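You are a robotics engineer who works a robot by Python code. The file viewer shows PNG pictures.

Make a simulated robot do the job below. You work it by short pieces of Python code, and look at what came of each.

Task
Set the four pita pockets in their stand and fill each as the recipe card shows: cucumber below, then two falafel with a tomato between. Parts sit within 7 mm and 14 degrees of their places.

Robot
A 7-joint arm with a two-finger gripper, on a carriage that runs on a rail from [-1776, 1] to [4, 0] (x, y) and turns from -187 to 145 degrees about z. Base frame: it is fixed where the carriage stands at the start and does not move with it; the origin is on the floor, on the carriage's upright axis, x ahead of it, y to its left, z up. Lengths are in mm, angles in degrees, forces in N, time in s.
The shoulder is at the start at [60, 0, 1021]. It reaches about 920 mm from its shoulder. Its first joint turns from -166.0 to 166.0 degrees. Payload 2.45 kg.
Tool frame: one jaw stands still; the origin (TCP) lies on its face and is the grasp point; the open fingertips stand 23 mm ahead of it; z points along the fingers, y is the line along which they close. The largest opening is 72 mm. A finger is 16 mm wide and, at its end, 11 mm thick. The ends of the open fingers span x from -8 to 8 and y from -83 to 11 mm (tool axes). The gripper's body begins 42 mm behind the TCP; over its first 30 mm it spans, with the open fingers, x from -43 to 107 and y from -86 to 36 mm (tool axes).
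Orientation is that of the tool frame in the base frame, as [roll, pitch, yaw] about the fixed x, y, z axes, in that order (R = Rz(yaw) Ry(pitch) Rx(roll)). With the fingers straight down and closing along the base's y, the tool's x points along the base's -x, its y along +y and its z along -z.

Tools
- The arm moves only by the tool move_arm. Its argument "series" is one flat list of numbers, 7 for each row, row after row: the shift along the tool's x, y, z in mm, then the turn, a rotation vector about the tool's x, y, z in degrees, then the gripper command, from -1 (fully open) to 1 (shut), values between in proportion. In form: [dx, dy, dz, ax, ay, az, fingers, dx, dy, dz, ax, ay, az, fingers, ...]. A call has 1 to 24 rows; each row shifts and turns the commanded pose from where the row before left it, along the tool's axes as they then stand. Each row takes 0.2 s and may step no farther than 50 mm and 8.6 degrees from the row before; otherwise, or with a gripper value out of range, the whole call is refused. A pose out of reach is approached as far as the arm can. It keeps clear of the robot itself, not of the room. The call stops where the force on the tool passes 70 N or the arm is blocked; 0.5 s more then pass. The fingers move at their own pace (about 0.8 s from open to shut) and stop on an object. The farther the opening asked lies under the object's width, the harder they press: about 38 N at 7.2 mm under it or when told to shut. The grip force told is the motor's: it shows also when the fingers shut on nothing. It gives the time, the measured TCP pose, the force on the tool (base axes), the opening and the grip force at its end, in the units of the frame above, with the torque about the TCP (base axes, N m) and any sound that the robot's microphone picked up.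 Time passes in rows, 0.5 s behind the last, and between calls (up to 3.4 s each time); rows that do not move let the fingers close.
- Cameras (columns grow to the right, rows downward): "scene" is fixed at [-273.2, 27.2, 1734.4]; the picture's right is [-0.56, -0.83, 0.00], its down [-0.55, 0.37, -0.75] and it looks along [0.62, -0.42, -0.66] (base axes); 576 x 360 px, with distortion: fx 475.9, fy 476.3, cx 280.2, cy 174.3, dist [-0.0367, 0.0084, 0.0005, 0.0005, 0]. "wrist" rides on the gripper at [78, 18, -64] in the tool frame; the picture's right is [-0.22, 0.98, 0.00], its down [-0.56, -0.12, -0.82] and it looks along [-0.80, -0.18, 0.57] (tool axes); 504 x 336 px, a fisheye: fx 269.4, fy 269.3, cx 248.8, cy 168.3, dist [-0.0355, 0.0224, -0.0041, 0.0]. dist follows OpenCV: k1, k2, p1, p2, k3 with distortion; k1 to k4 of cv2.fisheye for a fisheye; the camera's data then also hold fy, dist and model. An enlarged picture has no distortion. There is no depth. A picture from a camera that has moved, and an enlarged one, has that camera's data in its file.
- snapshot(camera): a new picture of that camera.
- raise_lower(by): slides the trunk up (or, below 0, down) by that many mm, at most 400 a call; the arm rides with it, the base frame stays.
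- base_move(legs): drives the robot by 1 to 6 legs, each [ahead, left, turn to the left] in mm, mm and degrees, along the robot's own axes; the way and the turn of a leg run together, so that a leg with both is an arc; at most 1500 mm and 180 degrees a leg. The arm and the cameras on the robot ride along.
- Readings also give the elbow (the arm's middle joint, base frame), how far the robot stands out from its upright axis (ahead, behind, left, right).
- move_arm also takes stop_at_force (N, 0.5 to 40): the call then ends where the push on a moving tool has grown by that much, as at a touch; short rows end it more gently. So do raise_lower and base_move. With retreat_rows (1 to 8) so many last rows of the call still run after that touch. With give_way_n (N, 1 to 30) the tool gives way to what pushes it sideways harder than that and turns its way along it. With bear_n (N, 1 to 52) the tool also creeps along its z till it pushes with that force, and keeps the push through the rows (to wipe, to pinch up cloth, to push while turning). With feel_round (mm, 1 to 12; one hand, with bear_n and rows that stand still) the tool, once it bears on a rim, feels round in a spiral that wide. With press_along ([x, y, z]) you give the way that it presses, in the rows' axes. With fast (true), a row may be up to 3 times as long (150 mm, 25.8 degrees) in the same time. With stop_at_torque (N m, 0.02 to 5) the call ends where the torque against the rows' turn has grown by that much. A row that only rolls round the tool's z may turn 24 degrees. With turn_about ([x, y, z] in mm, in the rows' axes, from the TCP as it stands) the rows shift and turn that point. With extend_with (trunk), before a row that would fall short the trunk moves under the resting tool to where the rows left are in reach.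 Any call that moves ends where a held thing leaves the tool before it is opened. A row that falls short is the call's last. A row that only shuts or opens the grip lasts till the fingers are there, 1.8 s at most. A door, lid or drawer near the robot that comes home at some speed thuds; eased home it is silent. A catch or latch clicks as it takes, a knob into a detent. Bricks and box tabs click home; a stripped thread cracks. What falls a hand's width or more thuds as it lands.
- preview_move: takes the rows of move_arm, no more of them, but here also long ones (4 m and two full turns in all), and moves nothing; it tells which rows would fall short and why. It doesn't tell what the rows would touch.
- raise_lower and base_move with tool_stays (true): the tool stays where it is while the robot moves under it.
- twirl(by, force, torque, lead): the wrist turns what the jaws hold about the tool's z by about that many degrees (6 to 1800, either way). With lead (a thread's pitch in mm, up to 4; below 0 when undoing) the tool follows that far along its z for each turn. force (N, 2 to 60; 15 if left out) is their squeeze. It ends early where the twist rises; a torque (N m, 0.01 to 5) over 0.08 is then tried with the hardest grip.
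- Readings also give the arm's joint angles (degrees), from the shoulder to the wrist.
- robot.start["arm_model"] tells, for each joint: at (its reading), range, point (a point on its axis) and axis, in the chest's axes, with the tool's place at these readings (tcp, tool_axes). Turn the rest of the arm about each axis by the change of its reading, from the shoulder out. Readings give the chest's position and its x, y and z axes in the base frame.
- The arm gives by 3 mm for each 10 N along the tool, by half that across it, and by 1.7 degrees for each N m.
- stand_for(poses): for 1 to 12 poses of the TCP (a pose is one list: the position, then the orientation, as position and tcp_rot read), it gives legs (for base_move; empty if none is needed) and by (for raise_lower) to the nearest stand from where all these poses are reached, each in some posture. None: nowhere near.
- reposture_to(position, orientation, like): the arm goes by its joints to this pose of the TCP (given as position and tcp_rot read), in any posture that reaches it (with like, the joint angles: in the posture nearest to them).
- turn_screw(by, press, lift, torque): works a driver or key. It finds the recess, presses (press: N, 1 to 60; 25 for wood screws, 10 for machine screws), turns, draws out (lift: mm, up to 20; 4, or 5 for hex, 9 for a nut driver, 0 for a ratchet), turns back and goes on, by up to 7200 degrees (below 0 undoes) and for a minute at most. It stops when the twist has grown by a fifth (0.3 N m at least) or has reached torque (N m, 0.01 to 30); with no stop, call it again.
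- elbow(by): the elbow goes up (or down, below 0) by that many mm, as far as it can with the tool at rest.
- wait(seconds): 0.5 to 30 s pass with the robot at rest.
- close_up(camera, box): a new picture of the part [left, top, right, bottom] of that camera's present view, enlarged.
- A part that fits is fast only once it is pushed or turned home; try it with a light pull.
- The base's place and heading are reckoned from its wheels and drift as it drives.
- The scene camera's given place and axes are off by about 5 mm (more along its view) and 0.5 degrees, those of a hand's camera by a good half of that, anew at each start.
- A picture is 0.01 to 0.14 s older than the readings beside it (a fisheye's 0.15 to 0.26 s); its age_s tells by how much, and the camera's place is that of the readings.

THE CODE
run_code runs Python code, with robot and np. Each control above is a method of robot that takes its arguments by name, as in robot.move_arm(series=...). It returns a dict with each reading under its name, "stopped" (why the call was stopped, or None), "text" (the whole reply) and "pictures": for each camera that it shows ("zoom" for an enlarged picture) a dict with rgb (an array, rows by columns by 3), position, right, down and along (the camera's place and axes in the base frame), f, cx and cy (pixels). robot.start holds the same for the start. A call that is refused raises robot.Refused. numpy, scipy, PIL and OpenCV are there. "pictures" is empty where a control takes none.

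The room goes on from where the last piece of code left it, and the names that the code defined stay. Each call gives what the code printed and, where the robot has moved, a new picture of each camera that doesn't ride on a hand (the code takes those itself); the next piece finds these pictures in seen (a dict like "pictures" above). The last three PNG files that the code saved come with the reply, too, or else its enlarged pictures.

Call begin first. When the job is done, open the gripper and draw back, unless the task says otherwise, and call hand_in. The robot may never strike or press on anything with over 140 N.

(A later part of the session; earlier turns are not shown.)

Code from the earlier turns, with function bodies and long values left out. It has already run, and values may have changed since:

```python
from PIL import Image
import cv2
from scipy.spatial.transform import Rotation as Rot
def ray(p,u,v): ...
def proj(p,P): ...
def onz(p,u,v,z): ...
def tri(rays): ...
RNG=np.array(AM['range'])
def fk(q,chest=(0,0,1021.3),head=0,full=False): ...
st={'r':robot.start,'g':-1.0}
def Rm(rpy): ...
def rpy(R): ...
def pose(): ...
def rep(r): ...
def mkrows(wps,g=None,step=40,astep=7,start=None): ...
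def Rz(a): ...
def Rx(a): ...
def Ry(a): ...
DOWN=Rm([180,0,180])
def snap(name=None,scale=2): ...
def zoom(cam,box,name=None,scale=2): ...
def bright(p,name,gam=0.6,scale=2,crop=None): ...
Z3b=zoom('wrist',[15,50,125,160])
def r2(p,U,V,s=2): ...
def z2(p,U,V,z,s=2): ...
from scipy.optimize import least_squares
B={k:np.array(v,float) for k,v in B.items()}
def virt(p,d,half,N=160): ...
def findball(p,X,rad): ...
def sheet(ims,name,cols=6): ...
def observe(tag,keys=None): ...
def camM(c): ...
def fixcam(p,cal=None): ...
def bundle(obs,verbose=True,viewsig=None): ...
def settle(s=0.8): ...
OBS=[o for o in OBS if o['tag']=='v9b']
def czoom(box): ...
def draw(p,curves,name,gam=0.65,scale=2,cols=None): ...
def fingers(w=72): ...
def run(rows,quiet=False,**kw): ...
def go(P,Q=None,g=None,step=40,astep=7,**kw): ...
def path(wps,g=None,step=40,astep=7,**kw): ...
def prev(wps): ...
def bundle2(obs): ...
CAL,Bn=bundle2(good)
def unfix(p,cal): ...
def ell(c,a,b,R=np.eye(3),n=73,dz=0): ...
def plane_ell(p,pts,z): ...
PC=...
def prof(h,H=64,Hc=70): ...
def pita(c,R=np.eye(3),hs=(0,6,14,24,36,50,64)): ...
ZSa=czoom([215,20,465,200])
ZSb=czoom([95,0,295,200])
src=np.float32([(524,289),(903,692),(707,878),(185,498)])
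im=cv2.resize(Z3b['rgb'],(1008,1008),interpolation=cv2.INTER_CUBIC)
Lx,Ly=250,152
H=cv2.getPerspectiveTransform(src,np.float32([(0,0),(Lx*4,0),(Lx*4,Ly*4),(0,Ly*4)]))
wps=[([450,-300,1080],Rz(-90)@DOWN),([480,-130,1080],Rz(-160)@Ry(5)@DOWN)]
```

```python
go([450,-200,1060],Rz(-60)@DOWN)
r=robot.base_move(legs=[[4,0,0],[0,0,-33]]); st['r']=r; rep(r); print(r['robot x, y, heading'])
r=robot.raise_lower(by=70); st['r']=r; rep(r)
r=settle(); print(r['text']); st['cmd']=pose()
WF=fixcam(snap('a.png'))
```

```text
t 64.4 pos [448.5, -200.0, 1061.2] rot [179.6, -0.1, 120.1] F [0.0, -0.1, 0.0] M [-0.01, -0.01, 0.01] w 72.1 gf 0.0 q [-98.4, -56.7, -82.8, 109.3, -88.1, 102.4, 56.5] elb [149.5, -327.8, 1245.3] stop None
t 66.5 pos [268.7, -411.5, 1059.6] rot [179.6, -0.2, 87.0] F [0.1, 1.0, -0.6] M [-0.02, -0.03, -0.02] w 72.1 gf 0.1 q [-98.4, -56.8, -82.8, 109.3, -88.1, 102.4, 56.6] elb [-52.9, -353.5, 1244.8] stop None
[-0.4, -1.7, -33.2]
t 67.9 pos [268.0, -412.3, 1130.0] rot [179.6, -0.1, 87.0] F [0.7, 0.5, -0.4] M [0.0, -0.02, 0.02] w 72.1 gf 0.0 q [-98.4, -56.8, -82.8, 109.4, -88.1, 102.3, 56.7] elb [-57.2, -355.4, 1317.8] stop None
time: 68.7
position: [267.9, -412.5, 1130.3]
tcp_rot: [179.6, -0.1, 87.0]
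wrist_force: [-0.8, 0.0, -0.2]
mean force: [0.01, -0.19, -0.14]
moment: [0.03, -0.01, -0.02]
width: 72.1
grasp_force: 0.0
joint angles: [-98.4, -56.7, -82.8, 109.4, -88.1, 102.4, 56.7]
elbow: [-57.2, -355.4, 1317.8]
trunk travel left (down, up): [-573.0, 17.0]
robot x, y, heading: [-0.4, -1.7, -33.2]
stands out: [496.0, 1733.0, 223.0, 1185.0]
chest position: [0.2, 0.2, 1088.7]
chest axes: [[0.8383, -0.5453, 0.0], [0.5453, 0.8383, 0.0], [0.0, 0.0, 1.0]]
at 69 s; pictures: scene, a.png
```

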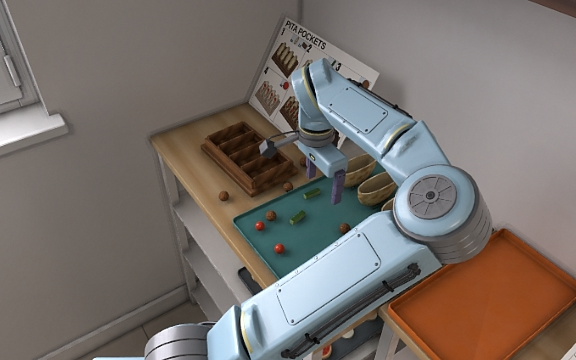

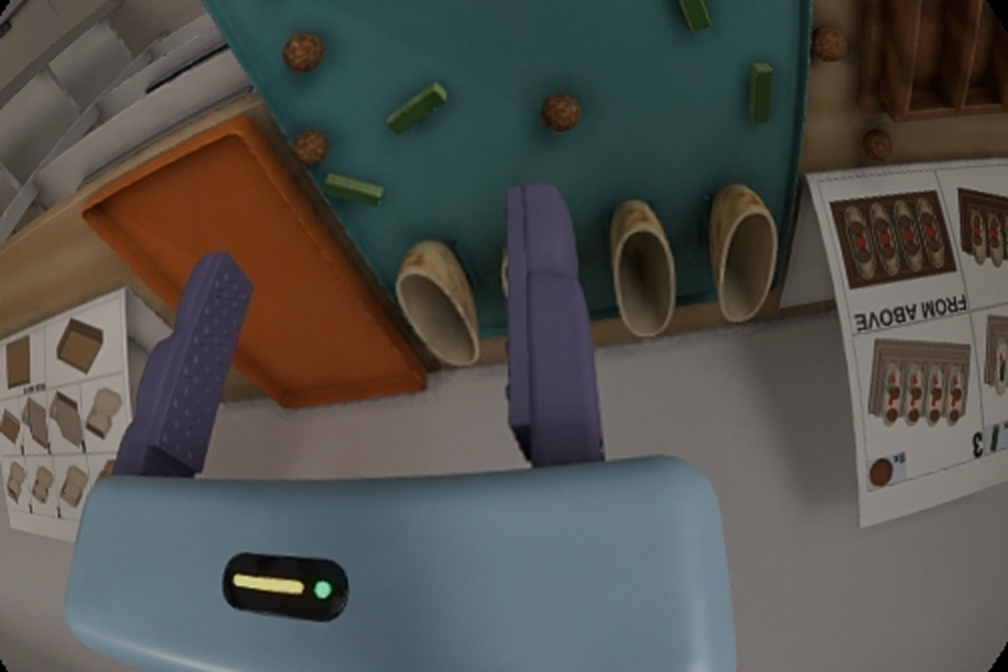

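```python
def fixD(o):
    M=camM(o['cam']); return o['cam']['position']+M@CAL[:3], M@Rot.from_rotvec(np.radians(CAL[3:6])).as_matrix()@M.T@o['D']
def check(tag,keys=None):
    W,ims=observe(tag,keys); out={}
    for o in OBS:
        if o['tag']==tag and o['q']>0.7:
            p,d=fixD(o); X=p+d*(B[o['k']][2]-p[2])/d[2]; out[o['k']]=X
            print(o['k'],X,X-B[o['k']],'q %.2f'%o['q'],'r %.2f'%(o['ar']*np.linalg.norm(X-p)))
    return out,ims
out,ims=check('h')
def ik(P,R,q0,chest=None,head=-33.1,w=None):
    chest=np.array(st['r']['chest position']) if chest is None else chest
    q0=np.array(q0,float)
    def f(q):
        p,Rq=fk(q,chest,head)
        return np.concatenate([p-P,200*Rot.from_matrix(Rq@R.T).as_rotvec(),0.01*(q-q0)])
    s=least_squares(f,np.clip(q0,RNG[:,0]+1,RNG[:,1]-1),bounds=(RNG[:,0],RNG[:,1]))
    return s.x,np.linalg.norm(s.fun[:6])
print(fk(st['r']['joint angles'],np.array(st['r']['chest position']),-33.1)[0])
YAW=3.7
QP=Rx(-32)@Rz(90)@DOWN
print(np.round(QP,2).tolist())
for nm,P,R in [('mid',[400,-350,1100],DOWN),('pita1',[378,-660,928],QP),('pita4',[124,-660,928],QP),('slot4',[700,-460,943],Rz(YAW)@QP),('down',[600,-470,930],DOWN),('down180',[600,-470,930],Rz(180)@DOWN)]:
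    for q7 in (-90,90):
        q,e=ik(np.array(P,float),R,[0,50,0,70,0,60,q7]); print(nm,q,round(e,1))
```

```text
f2 [ 477.2 -501.9  872.5] [-1.4 -0.4  0. ] q 0.82 r 13.07
f3 [ 538.1 -597.3  872.5] [-1.9  0.   0. ] q 0.97 r 13.28
f5 [ 278.7 -529.2  877.8] [-0.9 -0.4  0. ] q 1.00 r 13.34
f7 [ 132.3 -431.9  877.9] [-0.5 -0.8  0. ] q 0.99 r 13.35
f8 [ 100.9 -503.6  878. ] [-0.9 -0.5  0. ] q 0.97 r 13.32
[ 266.4 -411.8 1128.1]
[[-0.0, -1.0, -0.0], [-0.85, 0.0, -0.53], [0.53, -0.0, -0.85]]
mid [ -2.9  23.3 -15.9 104.8  -8.9  61.9 -66.2] 0.0
mid [ 29.8  24.7  27.4 104.8 -30.9  62.9 -46.4] 0.0
pita1 [  20.    57.6   -9.5   76.1  -31.8   24.8 -130.8] 0.0
pita1 [  1.7  66.3 -46.5  76.1  42.8  31.3 172. ] 0.0
pita4 [  45.9   48.    -4.7   98.9  -40.3    2.2 -132.2] 0.0
pita4 [ 42.4  48.4  -9.8  98.9  52.2   2.9 136.9] 0.0
slot4 [ -10.1   76.   -18.    31.6  -30.7   67.6 -132. ] 0.0
slot4 [ -19.   107.2 -140.8   53.5   90.   107.4  172. ] 44.3
down [  0.4  68.4 -14.5  45.9  -7.9  79.2 -67.3] 0.0
down [  9.8  68.2  12.6  45.9 -35.2  79.  -55.4] 0.0
down180 [  29.2   65.7   49.8   80.3  -90.    56.  -172. ] 88.9
down180 [  0.4  68.4 -14.5  45.9  -7.9  79.3 112.7] 0.0
at 69 s; pictures: 269_zoom.png, 270_zoom.png, 271_zoom.png
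```

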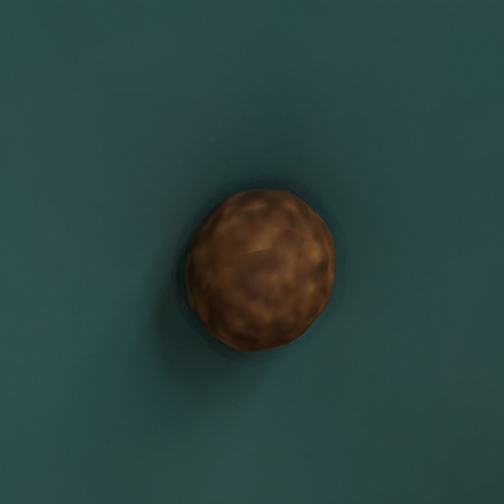

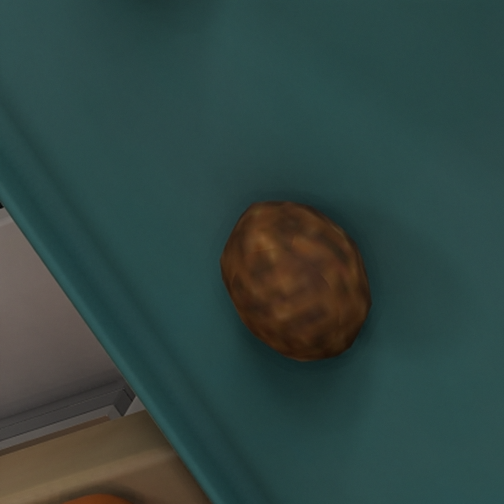

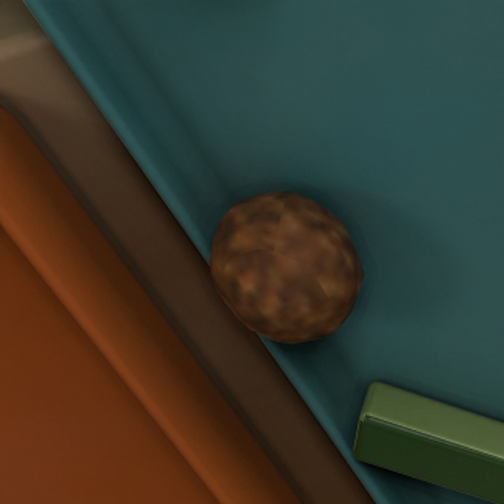

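```python
go([350,-230,1170],DOWN)
q,e=ik(np.array([350,-230,1170.]),DOWN,[0,10,0,110,0,60,-50]); print(q,e)
try:
    r=robot.reposture_to(position=[350,-230,1170],orientation=[180,0,180],like=[float(x) for x in q]); st['r']=r; rep(r)
    rep(settle()); st['cmd']=(np.array([350,-230,1170.]),DOWN)
except robot.Refused as ex: print('refused',ex)
```

```text
t 72.0 pos [351.1, -229.4, 1169.2] rot [-179.7, 0.1, 179.8] F [-0.4, 0.1, -0.2] M [0.03, -0.02, -0.03] w 72.1 gf 0.0 q [-115.9, -53.0, -70.5, 118.8, -82.3, 105.0, -5.8] elb [45.6, -349.9, 1345.6] stop None
[ -0.5   3.6  -0.8 118.5 -18.6  68.  -52.1] 0.0007458166350430986
t 78.2 pos [349.4, -229.8, 1170.2] rot [-179.9, 0.0, -179.9] F [-0.1, 0.7, 0.5] M [0.03, 0.0, 0.0] w 72.1 gf 0.0 q [-0.6, 3.6, -1.1, 118.8, -18.4, 67.4, -52.1] elb [103.7, -67.6, 1494.1] stop None
t 79.0 pos [349.4, -229.8, 1170.3] rot [-179.9, 0.1, -179.9] F [-1.1, 0.8, 0.0] M [0.0, -0.02, 0.0] w 72.1 gf 0.0 q [-0.6, 3.6, -1.1, 118.8, -18.5, 67.4, -52.1] elb [106.3, -69.4, 1496.5] stop None
at 79 s; pictures: scene
```

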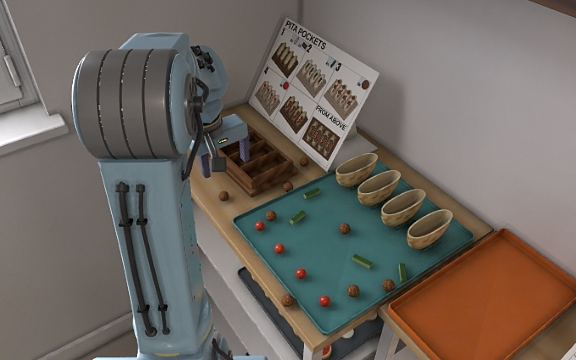

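```python
def gw(w): return float(np.clip(1-2*(w+0.4)/72.3,-1,1))
def fine(P,Q=None,tol=0.6,n=3,quiet=True):
    P=np.array(P,float)
    for i in range(n):
        settle(0.5); p,R=pose(); e=P-p
        Q_=st['cmd'][1] if Q is None else Q
        dR=Rot.from_matrix(Q_@R.T)
        if np.linalg.norm(e)<tol and np.degrees(dR.magnitude())<0.6: break
        if np.linalg.norm(e)>8: print('big err',e); break
        cR=dR.as_matrix()@st['cmd'][1] if np.degrees(dR.magnitude())>0.6 else st['cmd'][1]
        go(st['cmd'][0]+e*0.9,cR,quiet=True)
    else: settle(0.5)
    if not quiet: rep(st['r'])
    return P-pose()[0]
def QPit(phi): return Ry(-2)@Rx(-phi)@Rz(90)@DOWN
QP=QPit(32)
wps=[([370,-450,1100],Rx(-15)@Rz(45)@DOWN),([374,-662,1000],QP)]
print(prev(wps+[([374,-662,930],QP),([376,-662,1040],QP),([550,-470,1050],QP),([699,-465,1030],Rz(YAW)@QP),([700,-464,944],Rz(YAW)@QP)]))
path(wps,g=gw(15)); print(fine([374,-662,1000],QP,quiet=False))
WG=fixcam(snap()); draw(WG,[ell(PC[k],68.7,24.4,dz=64) for k in (1,2,3)],'a.png')
```

```text
every row is in reach
t 82.9 pos [374.7, -661.5, 999.3] rot [-177.5, -31.9, -91.2] F [0.2, 0.9, -0.3] M [0.0, -0.01, -0.03] w 15.7 gf 0.1 q [27.1, 50.6, 1.7, 76.5, -42.5, 32.5, -130.2] elb [221.8, -325.4, 1320.9] stop None
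t 86.5 pos [372.8, -661.0, 1001.1] rot [-177.5, -31.9, -91.3] F [-0.3, -0.1, -0.8] M [0.04, 0.01, 0.02] w 15.7 gf 0.0 q [27.3, 50.5, 1.8, 76.5, -42.4, 32.5, -130.4] elb [218.2, -323.4, 1320.0] stop None
[ 1.2 -1.  -1.1]
at 87 s; pictures: scene, a.png
```

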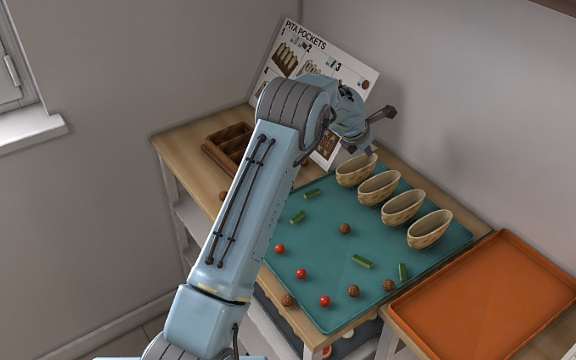

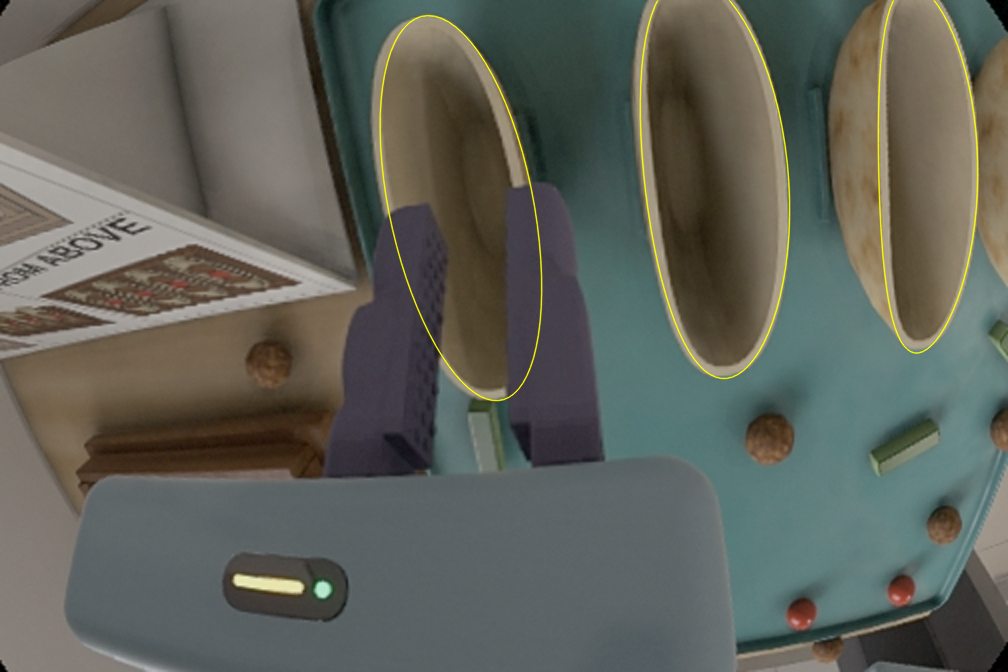

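```python
def touch(P,Q=None,f=4,step=3,g=None,**kw): return go(P,Q,g=g,step=step,stop_at_force=f,**kw)
go([374,-662,962],QP,step=15)
touch([374,-662,931],QP)
rep(settle())
WG=fixcam(snap()); draw(WG,[ell(PC[k]+[1,0,0],68.7,24.4,dz=64) for k in (1,2,3)],'a.png')
```

```text
t 87.6 pos [375.2, -660.7, 962.6] rot [-177.5, -31.9, -91.3] F [-0.6, 0.1, 0.2] M [0.01, -0.02, -0.01] w 15.7 gf 0.0 q [26.0, 53.7, -0.2, 77.3, -43.0, 28.0, -125.9] elb [231.8, -333.8, 1300.2] stop None
t 90.4 pos [374.5, -661.8, 931.5] rot [-177.5, -31.9, -91.3] F [-0.2, 0.7, -0.3] M [-0.03, 0.03, -0.02] w 15.7 gf 0.1 q [25.1, 56.6, -1.9, 77.3, -43.3, 24.7, -122.6] elb [239.3, -338.7, 1279.3] stop None
t 91.2 pos [374.4, -661.8, 931.4] rot [-177.5, -31.9, -91.3] F [-0.8, -0.1, 0.3] M [0.01, 0.0, -0.04] w 15.7 gf 0.1 q [25.1, 56.6, -1.9, 77.3, -43.3, 24.7, -122.6] elb [239.3, -338.7, 1279.3] stop None
at 91 s; pictures: scene, a.png
```

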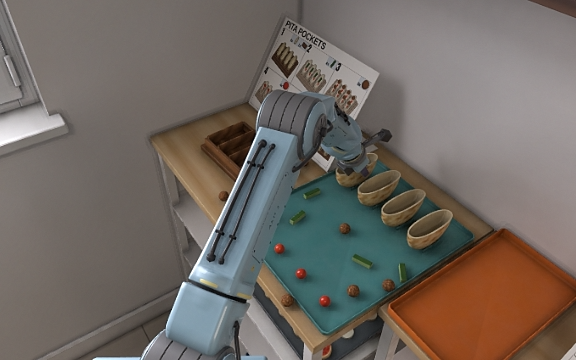

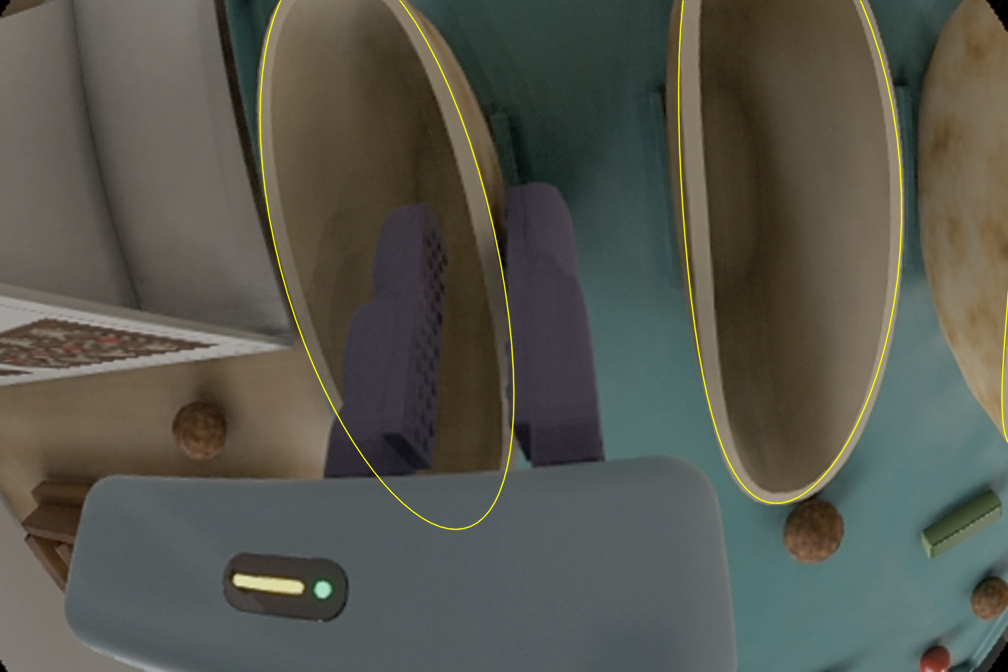

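```python
def grip(w,n=1,**kw):
    g=1.0 if w is None else gw(w)
    return run([[0,0,0,0,0,0,g]]*n,**kw)
go([377.3,-662,931],QP,step=2)
grip(0.0,2)
go([377.3,-662,945],QP,step=4)
go([377.3,-662,985],QP,step=10); rep(settle())
held=lambda :None
WG=fixcam(snap()); p,R=pose()
draw(WG,[ell(PC[1]+[1,0,p[2]-931.4],68.7,24.4,dz=64)],'a.png')
z=zoom('scene',[310,110,410,200],'b.png')
```

```text
t 91.8 pos [378.3, -661.7, 931.5] rot [-177.5, -31.9, -91.3] F [-0.3, 0.2, -0.2] M [-0.03, 0.03, 0.03] w 15.7 gf 0.1 q [25.0, 56.8, -1.8, 76.8, -43.3, 25.1, -122.8] elb [240.0, -338.7, 1281.2] stop None
t 92.7 pos [378.4, -661.6, 931.4] rot [-177.5, -31.9, -91.3] F [-0.4, -0.3, 0.8] M [-0.04, 0.0, -0.01] w 4.5 gf 35.7 q [25.0, 56.8, -1.8, 76.8, -43.3, 25.2, -122.8] elb [240.0, -338.7, 1281.2] stop None
t 94.0 pos [376.2, -661.8, 945.5] rot [-177.5, -31.9, -91.3] F [0.2, -0.2, -0.2] M [0.03, 0.01, -0.04] w 4.5 gf 35.5 q [25.4, 55.4, -1.0, 76.9, -43.3, 26.6, -124.1] elb [235.8, -337.8, 1287.4] stop None
t 95.2 pos [377.5, -661.7, 986.4] rot [-177.5, -31.9, -91.3] F [0.7, 0.9, 0.1] M [-0.01, 0.02, -0.02] w 4.5 gf 35.8 q [26.8, 52.0, 1.5, 76.2, -43.2, 31.4, -128.5] elb [223.8, -330.9, 1310.8] stop None
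t 96.0 pos [377.4, -661.6, 986.1] rot [-177.5, -31.9, -91.2] F [0.5, -0.9, -0.2] M [0.03, 0.01, 0.03] w 4.5 gf 36.3 q [26.7, 52.0, 1.4, 76.2, -43.2, 31.4, -128.5] elb [223.8, -330.9, 1310.8] stop None
at 96 s; pictures: scene, a.png, b.png
```

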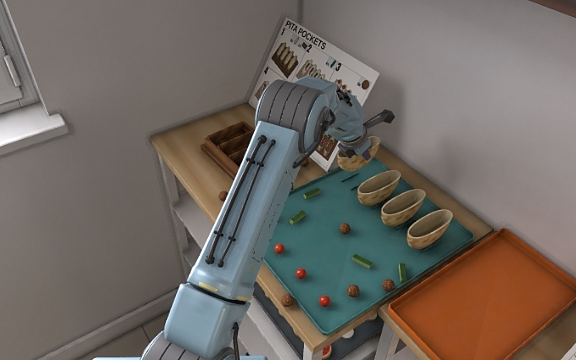

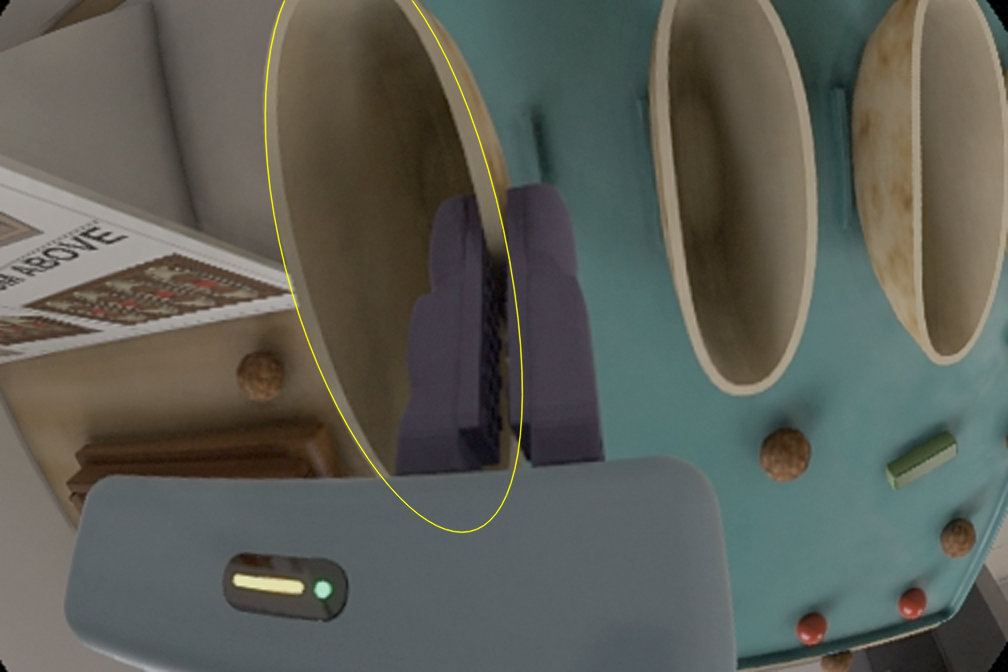

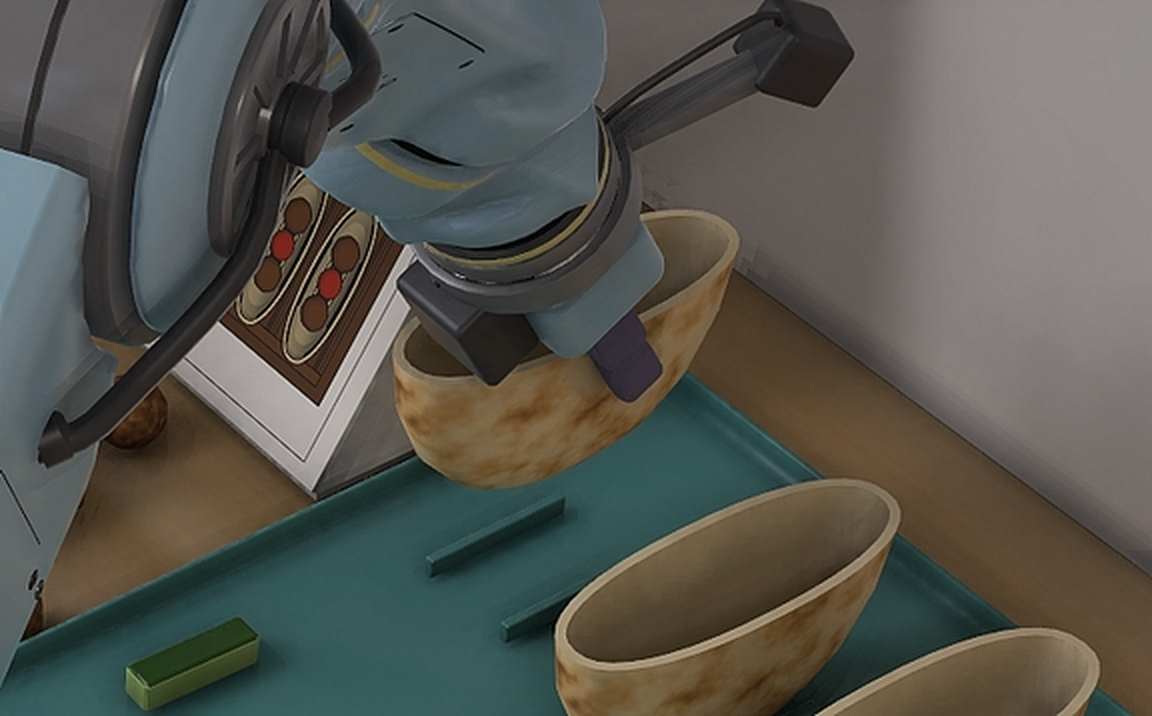

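```python
SC=np.array([639.0,-474.6]); SYAW=3.7; PITCH=56.1; FLOOR=879.0
def sp(x,y,z): return np.array([*SC,0])+Rz(SYAW)@np.array([x,y,z],float)
def slot(k,y=0,z=FLOOR,x=0): return sp((k-2.5)*PITCH+x,y,z)
def standc():
    c=[np.array([sp((i-2)*PITCH,-58,913),sp((i-2)*PITCH,58,913)]) for i in range(5)]
    c.append(np.array([sp(-128.5,-79,FLOOR),sp(128.5,-79,FLOOR),sp(128.5,79,FLOOR),sp(-128.5,79,FLOOR),sp(-128.5,-79,FLOOR)]))
    c.append(np.array([sp(-117,-69,906),sp(117,-69,906),sp(117,69,906),sp(-117,69,906),sp(-117,-69,906)]))
    return c
off=np.array([25.4,-7.1,-66.9])
QS=Rz(SYAW)@QP
T=slot(4)-Rz(SYAW)@off; print(T)
wps=[([377,-640,1030],QP),([420,-470,1030],QP),(T+[0,0,60],QS)]
print(prev(wps+[(T,QS)]))
path(wps,step=25); rep(settle())
WG=fixcam(snap()); draw(WG,standc(),'a.png',0.55)
```

```text
[ 697.2 -463.7  945.9]
every row is in reach
t 101.6 pos [696.2, -463.9, 1007.1] rot [-178.0, -32.1, -87.6] F [-0.3, 0.2, -0.3] M [-0.02, 0.03, 0.03] w 4.5 gf 35.8 q [-6.1, 69.4, -3.4, 33.8, -46.5, 71.2, -130.3] elb [400.2, -215.5, 1196.2] stop None
t 102.4 pos [696.2, -463.9, 1007.0] rot [-177.9, -32.1, -87.6] F [-0.3, -0.1, -0.3] M [0.01, -0.02, 0.0] w 4.5 gf 35.4 q [-6.1, 69.4, -3.4, 33.9, -46.4, 71.2, -130.3] elb [400.2, -215.5, 1196.2] stop None
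at 102 s; pictures: scene, a.png
```

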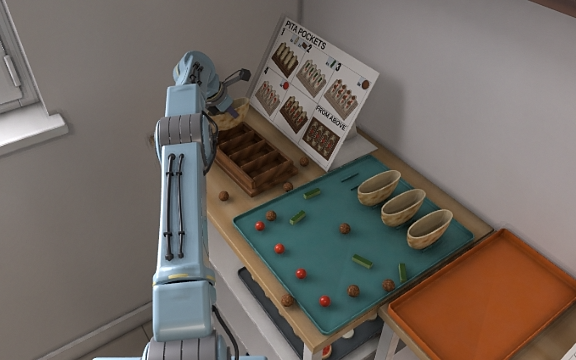

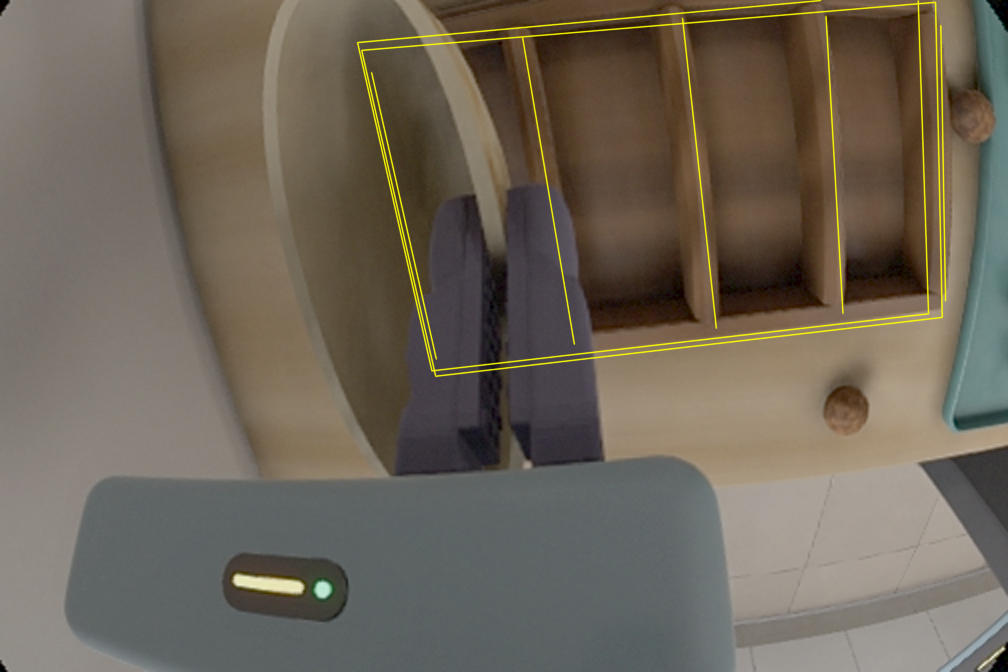

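```python
def dense(c,n=20): 
    c=np.array(c); return np.concatenate([np.linspace(c[i],c[i+1],n) for i in range(len(c)-1)])
out,ims=check('i',['f1','f2'])
Zs=czoom([300,0,490,190]); draw(Zs,standc(),'a.png',0.55)
Zs2=czoom([220,0,360,100]); draw(Zs2,standc(),'b.png',0.55)
```

```text
f1 [ 544.9 -347.1  872.8] [ 1.3 -2.3  0. ] q 0.97 r 13.29
f2 [ 479.6 -504.7  872.5] [ 1.  -3.2  0. ] q 0.93 r 13.36
at 102 s; pictures: a.png, b.png
```

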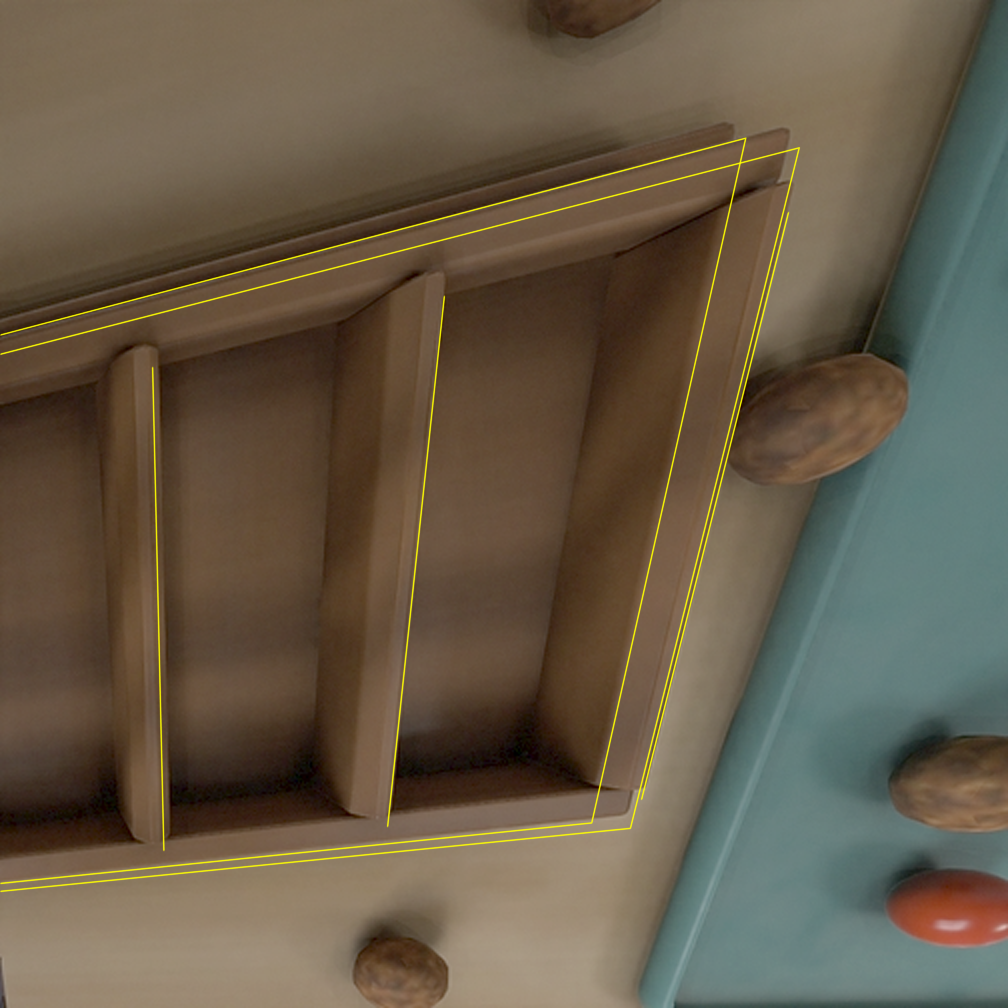

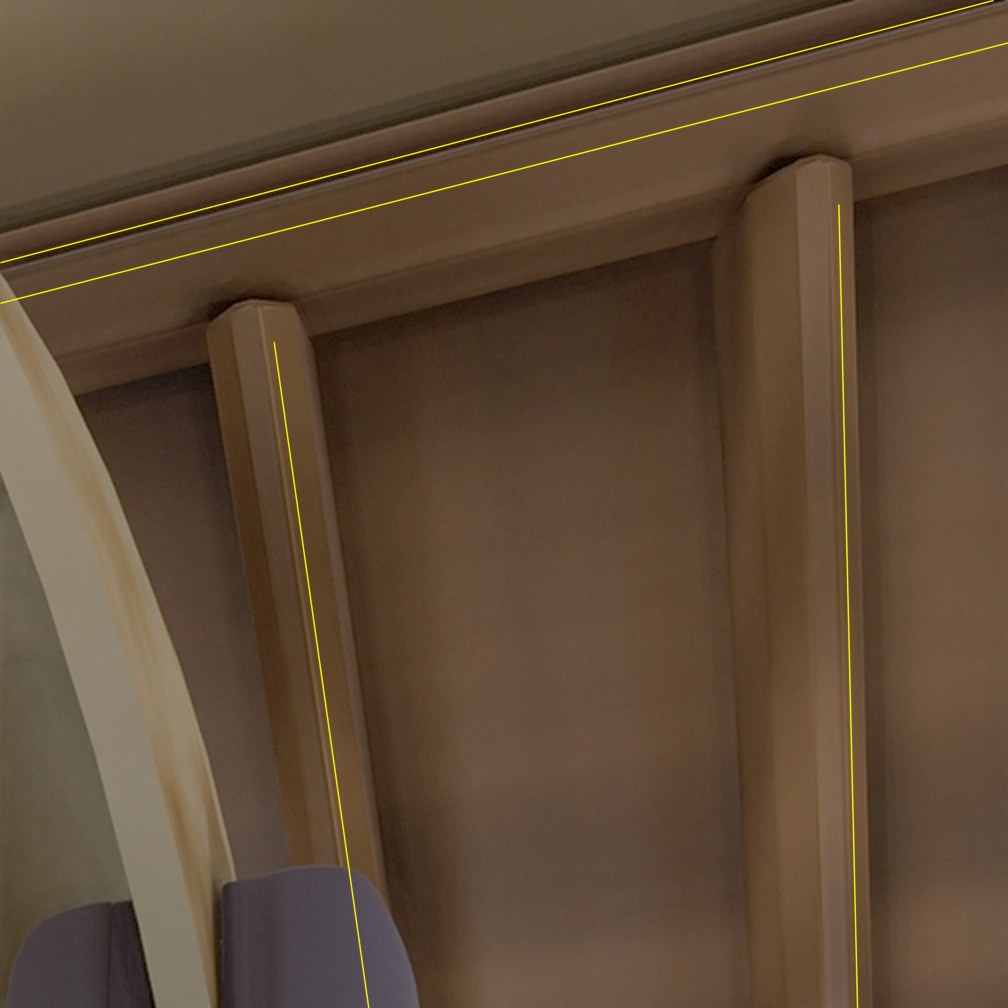

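```python
def fitstand(obs,z=913):
    X=np.array([z2(p,u,v,z)[:2] for (i,s,p,u,v) in obs])
    def f(x):
        return np.concatenate([x[:2]+Rz(x[2])[:2,:2]@np.array([(o[0]-2)*PITCH,o[1]*x[3]])-xx for o,xx in zip(obs,X)])
    s=least_squares(f,[*SC,SYAW,58]); print(X,s.x,s.fun); return s.x
x=fitstand([(0,-1,Zs,785,186),(0,1,Zs,634,790),(1,-1,Zs,433,274),(1,1,Zs,378,817),(2,-1,Zs,147,349),(2,1,Zs,157,843),(3,-1,Zs2,264,308)])
SC=x[:2].copy(); SYAW=float(x[2])
QS=Rz(SYAW)@QP
T=slot(4)-Rz(SYAW)@off; print(T)
go(T+[0,0,36],QS,step=10)
touch(T+[0,0,10],QS,f=3,step=2); rep(settle())
WG=fixcam(snap()); draw(WG,[dense(c) for c in standc()],'a.png',0.55)
z=zoom('scene',[180,85,290,185],'b.png')
```

```text
[[ 532.6 -543.7]
 [ 525.4 -426.5]
 [ 589.4 -540.1]
 [ 581.9 -423.1]
 [ 643.9 -535.9]
 [ 637.1 -419. ]
 [ 699.4 -532. ]] [ 640.8 -477.7    3.7   58.5] [ 0.1  0.4 -0.3 -0.  -0.8  0.4 -0.8  0.2  0.7 -0.2  0.  -0.3  1.1 -0.5]
[ 699.  -466.8  945.9]
t 103.5 pos [698.4, -466.5, 982.3] rot [-177.9, -32.2, -87.7] F [0.3, -1.2, 0.3] M [0.01, -0.01, -0.01] w 4.5 gf 35.5 q [-5.9, 72.0, -3.4, 32.6, -46.3, 69.8, -129.2] elb [401.9, -216.6, 1180.4] stop None
t 106.4 pos [697.1, -466.6, 955.7] rot [-177.9, -32.1, -87.7] F [-0.3, -0.4, 0.2] M [-0.01, -0.03, -0.03] w 4.5 gf 35.7 q [-6.0, 73.3, -3.4, 34.2, -46.1, 66.6, -126.4] elb [405.6, -217.7, 1169.2] stop None
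t 107.2 pos [697.1, -466.5, 956.1] rot [-178.0, -32.1, -87.6] F [-0.6, -0.1, 0.8] M [0.02, 0.01, -0.01] w 4.5 gf 35.8 q [-6.0, 73.3, -3.4, 34.2, -46.1, 66.7, -126.4] elb [405.6, -217.7, 1169.2] stop None
at 107 s; pictures: scene, a.png, b.png
```

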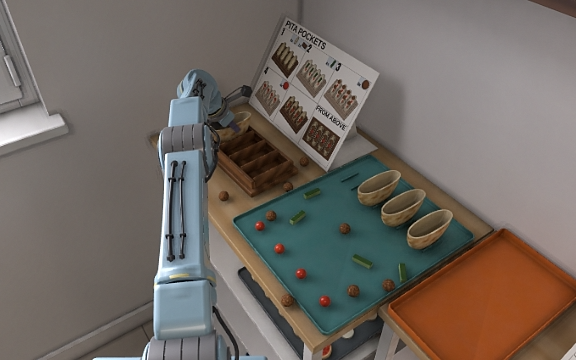

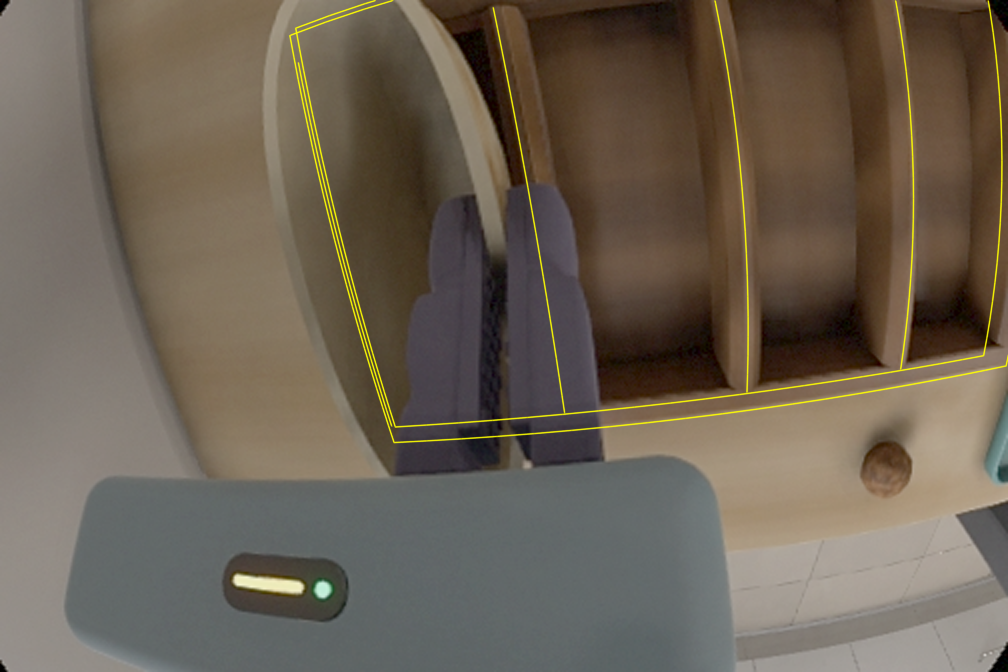

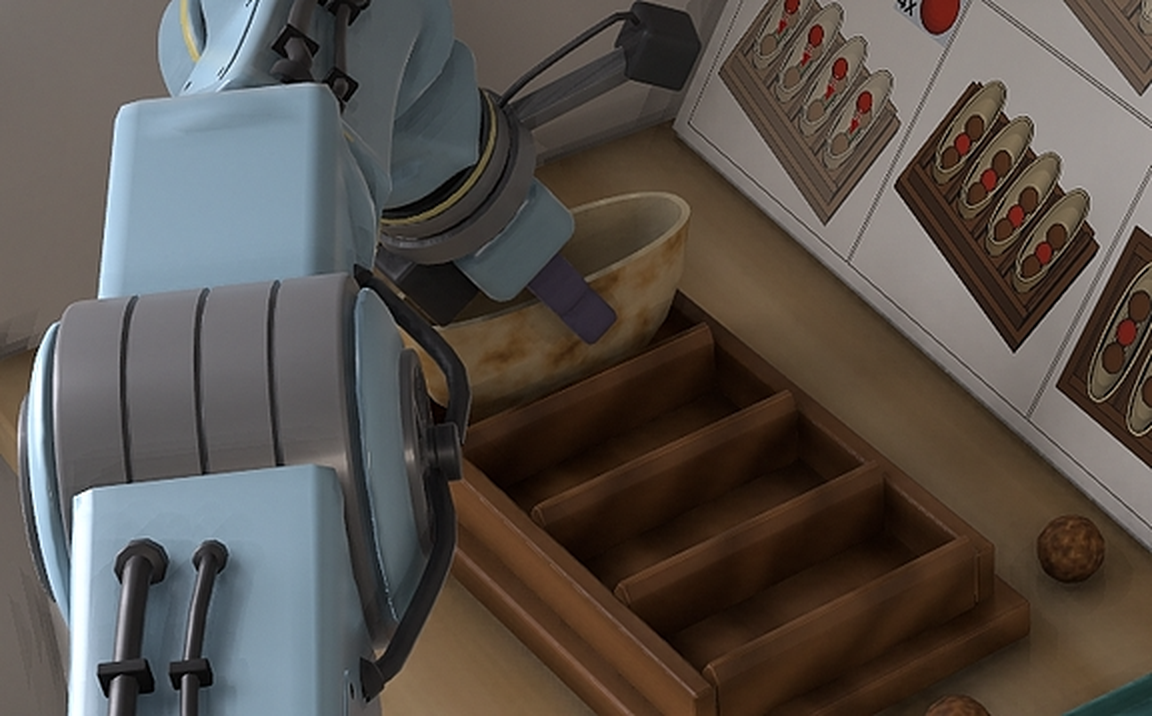

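```python
r=touch(T+[-0.5,0,-4],QS,f=3,step=1); rep(settle())
WG=fixcam(snap()); draw(WG,[dense(c) for c in standc()],'a.png',0.55)
```

```text
!! stopped in row 13: the force on the tool changed by as much as was asked; the commanded pose now lies on the row's line, as far along as the tool got
t 110.3 pos [698.7, -466.5, 948.9] rot [-177.9, -32.1, -87.7] F [-0.6, 0.0, -0.5] M [0.02, 0.01, 0.0] w 4.5 gf 35.9 q [-6.0, 73.9, -3.5, 34.4, -46.0, 65.8, -125.7] elb [407.1, -216.7, 1167.2] stop stopped in row 13: the force on the tool changed by as much as was asked; the commanded pose now lies on the row's line, as far along as the tool got
t 111.1 pos [698.7, -466.5, 948.9] rot [-177.9, -32.1, -87.7] F [-0.4, -0.4, 0.4] M [0.03, 0.0, 0.01] w 4.5 gf 36.0 q [-6.0, 73.9, -3.5, 34.4, -46.0, 65.8, -125.7] elb [407.1, -216.7, 1167.2] stop None
at 111 s; pictures: scene, a.png
```

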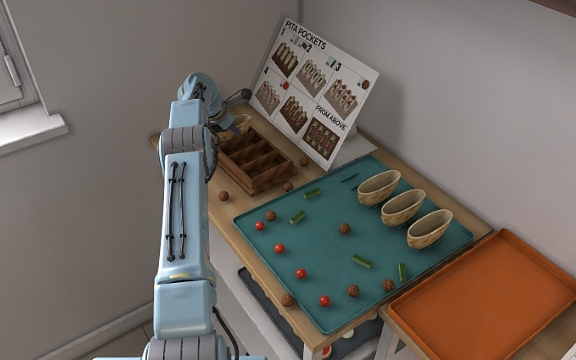

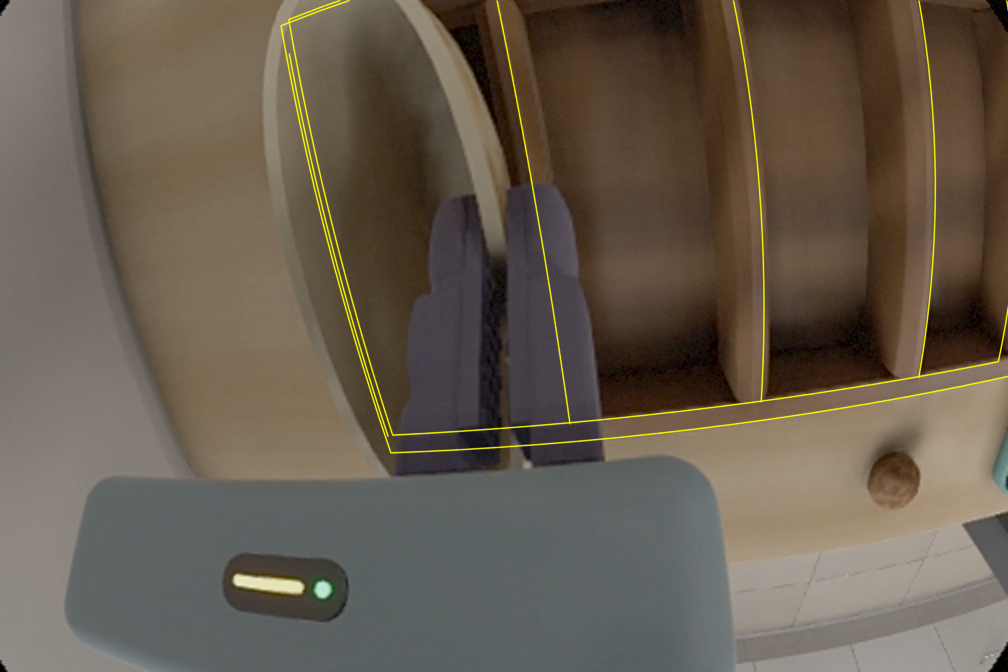

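```python
p0,R0_=pose()
for dz in (1,2,3):
    go(p0+[-0.5,0,-dz],QS,step=1,quiet=True); r=settle(0.8); print(dz,r['position'],r['mean force'],r['moment'])
    if np.linalg.norm(r['mean force'])>7: break
```

```text
1 [698.3, -466.5, 948.6] [1.77, -1.34, 2.44] [-0.05, -0.08, 0.02]
2 [698.3, -466.5, 948.6] [0.27, -0.46, 4.59] [-0.02, -0.05, -0.02]
3 [698.3, -466.5, 948.5] [0.03, -0.52, 6.09] [0.01, -0.08, 0.01]
at 115 s; pictures: scene
```

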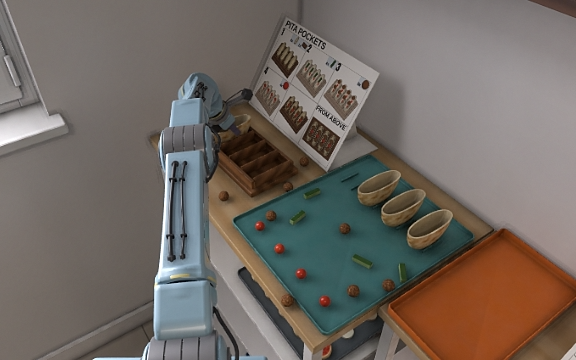

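```python
go(p0+[-0.5,0,-0.3],QS,step=1,quiet=True)
grip(13,2)
go(p0+[-3.5,0,1],QS,step=2,quiet=True)
go(p0+[-4,0,40],QS,step=6,quiet=True)
go([640,-470,1040],QS,step=20); rep(settle())
WG=fixcam(snap()); draw(WG,[dense(c) for c in standc()]+[ell(slot(4,z=880),68.7,24.4,Rz(SYAW),dz=64)],'a.png',0.6)
```

```text
t 116.5 pos [698.3, -466.3, 948.5] rot [-177.5, -31.8, -87.4] F [-1.1, 0.2, -0.3] M [0.02, 0.01, 0.01] w 12.8 gf 0.1 q [-5.8, 73.4, -3.0, 35.6, -45.7, 64.6, -125.5] elb [406.3, -218.0, 1173.1] stop None
t 120.3 pos [639.7, -470.2, 1036.5] rot [-177.5, -31.8, -87.4] F [-0.3, -0.6, -0.8] M [-0.01, 0.02, -0.01] w 12.8 gf 0.0 q [-3.5, 55.9, -2.9, 57.8, -45.1, 57.9, -123.3] elb [361.6, -210.7, 1288.2] stop None
t 121.1 pos [639.8, -469.9, 1036.5] rot [-177.5, -31.8, -87.4] F [-0.5, 0.7, -0.7] M [-0.01, 0.02, 0.03] w 12.8 gf 0.0 q [-3.6, 56.0, -2.9, 57.6, -45.1, 58.0, -123.4] elb [361.6, -210.7, 1288.2] stop None
at 121 s; pictures: scene, a.png
```

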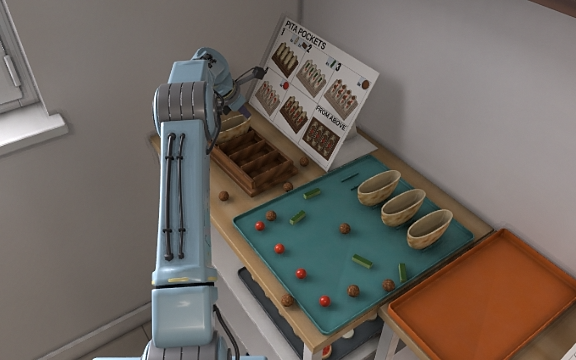

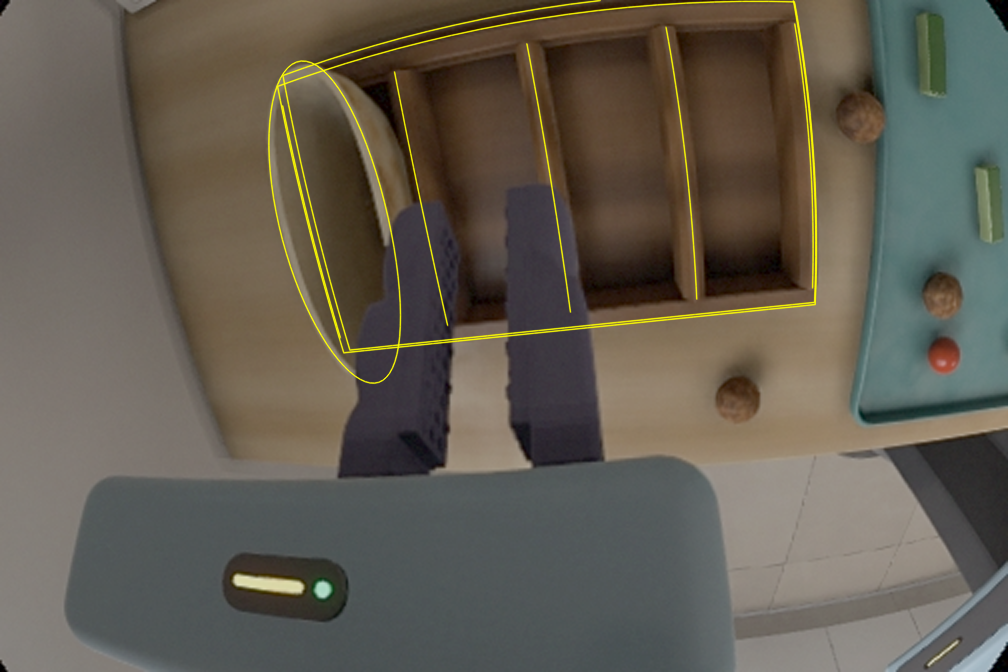

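```python
def sync(th=1.8):
    p,R=pose(); c,Rc=st['cmd']
    e=p-c
    if np.linalg.norm(e)>th: c=p
    if np.degrees(Rot.from_matrix(R@Rc.T).magnitude())>0.7: Rc=R
    st['cmd']=(c,Rc)
sync()
Zs=czoom([180,0,420,180]); draw(Zs,standc(),'a.png',0.55)
QP=QPit(22)
def pita_pre(k,phi):
    Q=QPit(phi); c=PC[k]+[1,0,0]
    G=np.array([c[0]-24.9,c[1]+12*np.sin(np.radians(phi)),931.0])
    return G,Q
G,QP=pita_pre(2,22)
wps=[([420,-470,1040],QP),(G+[-3,0,65],QP)]
print(prev(wps+[(G,QP),([420,-470,1030],QP),(slot(3)+[-25,7,67],Rz(SYAW)@QP)]))
path(wps,g=gw(15)); rep(settle()); sync()
WG=fixcam(snap()); draw(WG,[ell(PC[k]+[1,0,0],68.7,24.4,dz=64) for k in (2,3,4)],'b.png')
```

```text
every row is in reach
t 124.0 pos [288.4, -666.0, 995.7] rot [-177.4, -21.9, -90.6] F [0.0, -1.0, 0.6] M [0.04, -0.03, 0.0] w 14.9 gf 0.0 q [41.0, 48.9, 10.8, 79.0, -35.7, 38.8, -149.0] elb [146.8, -348.0, 1329.5] stop None
t 124.8 pos [288.3, -665.9, 995.9] rot [-177.4, -22.1, -90.6] F [-1.3, 0.3, -0.5] M [0.0, 0.01, -0.04] w 14.9 gf 0.0 q [41.0, 48.9, 10.8, 79.0, -35.7, 38.8, -149.0] elb [146.8, -348.0, 1329.5] stop None
at 125 s; pictures: scene, a.png, b.png
```

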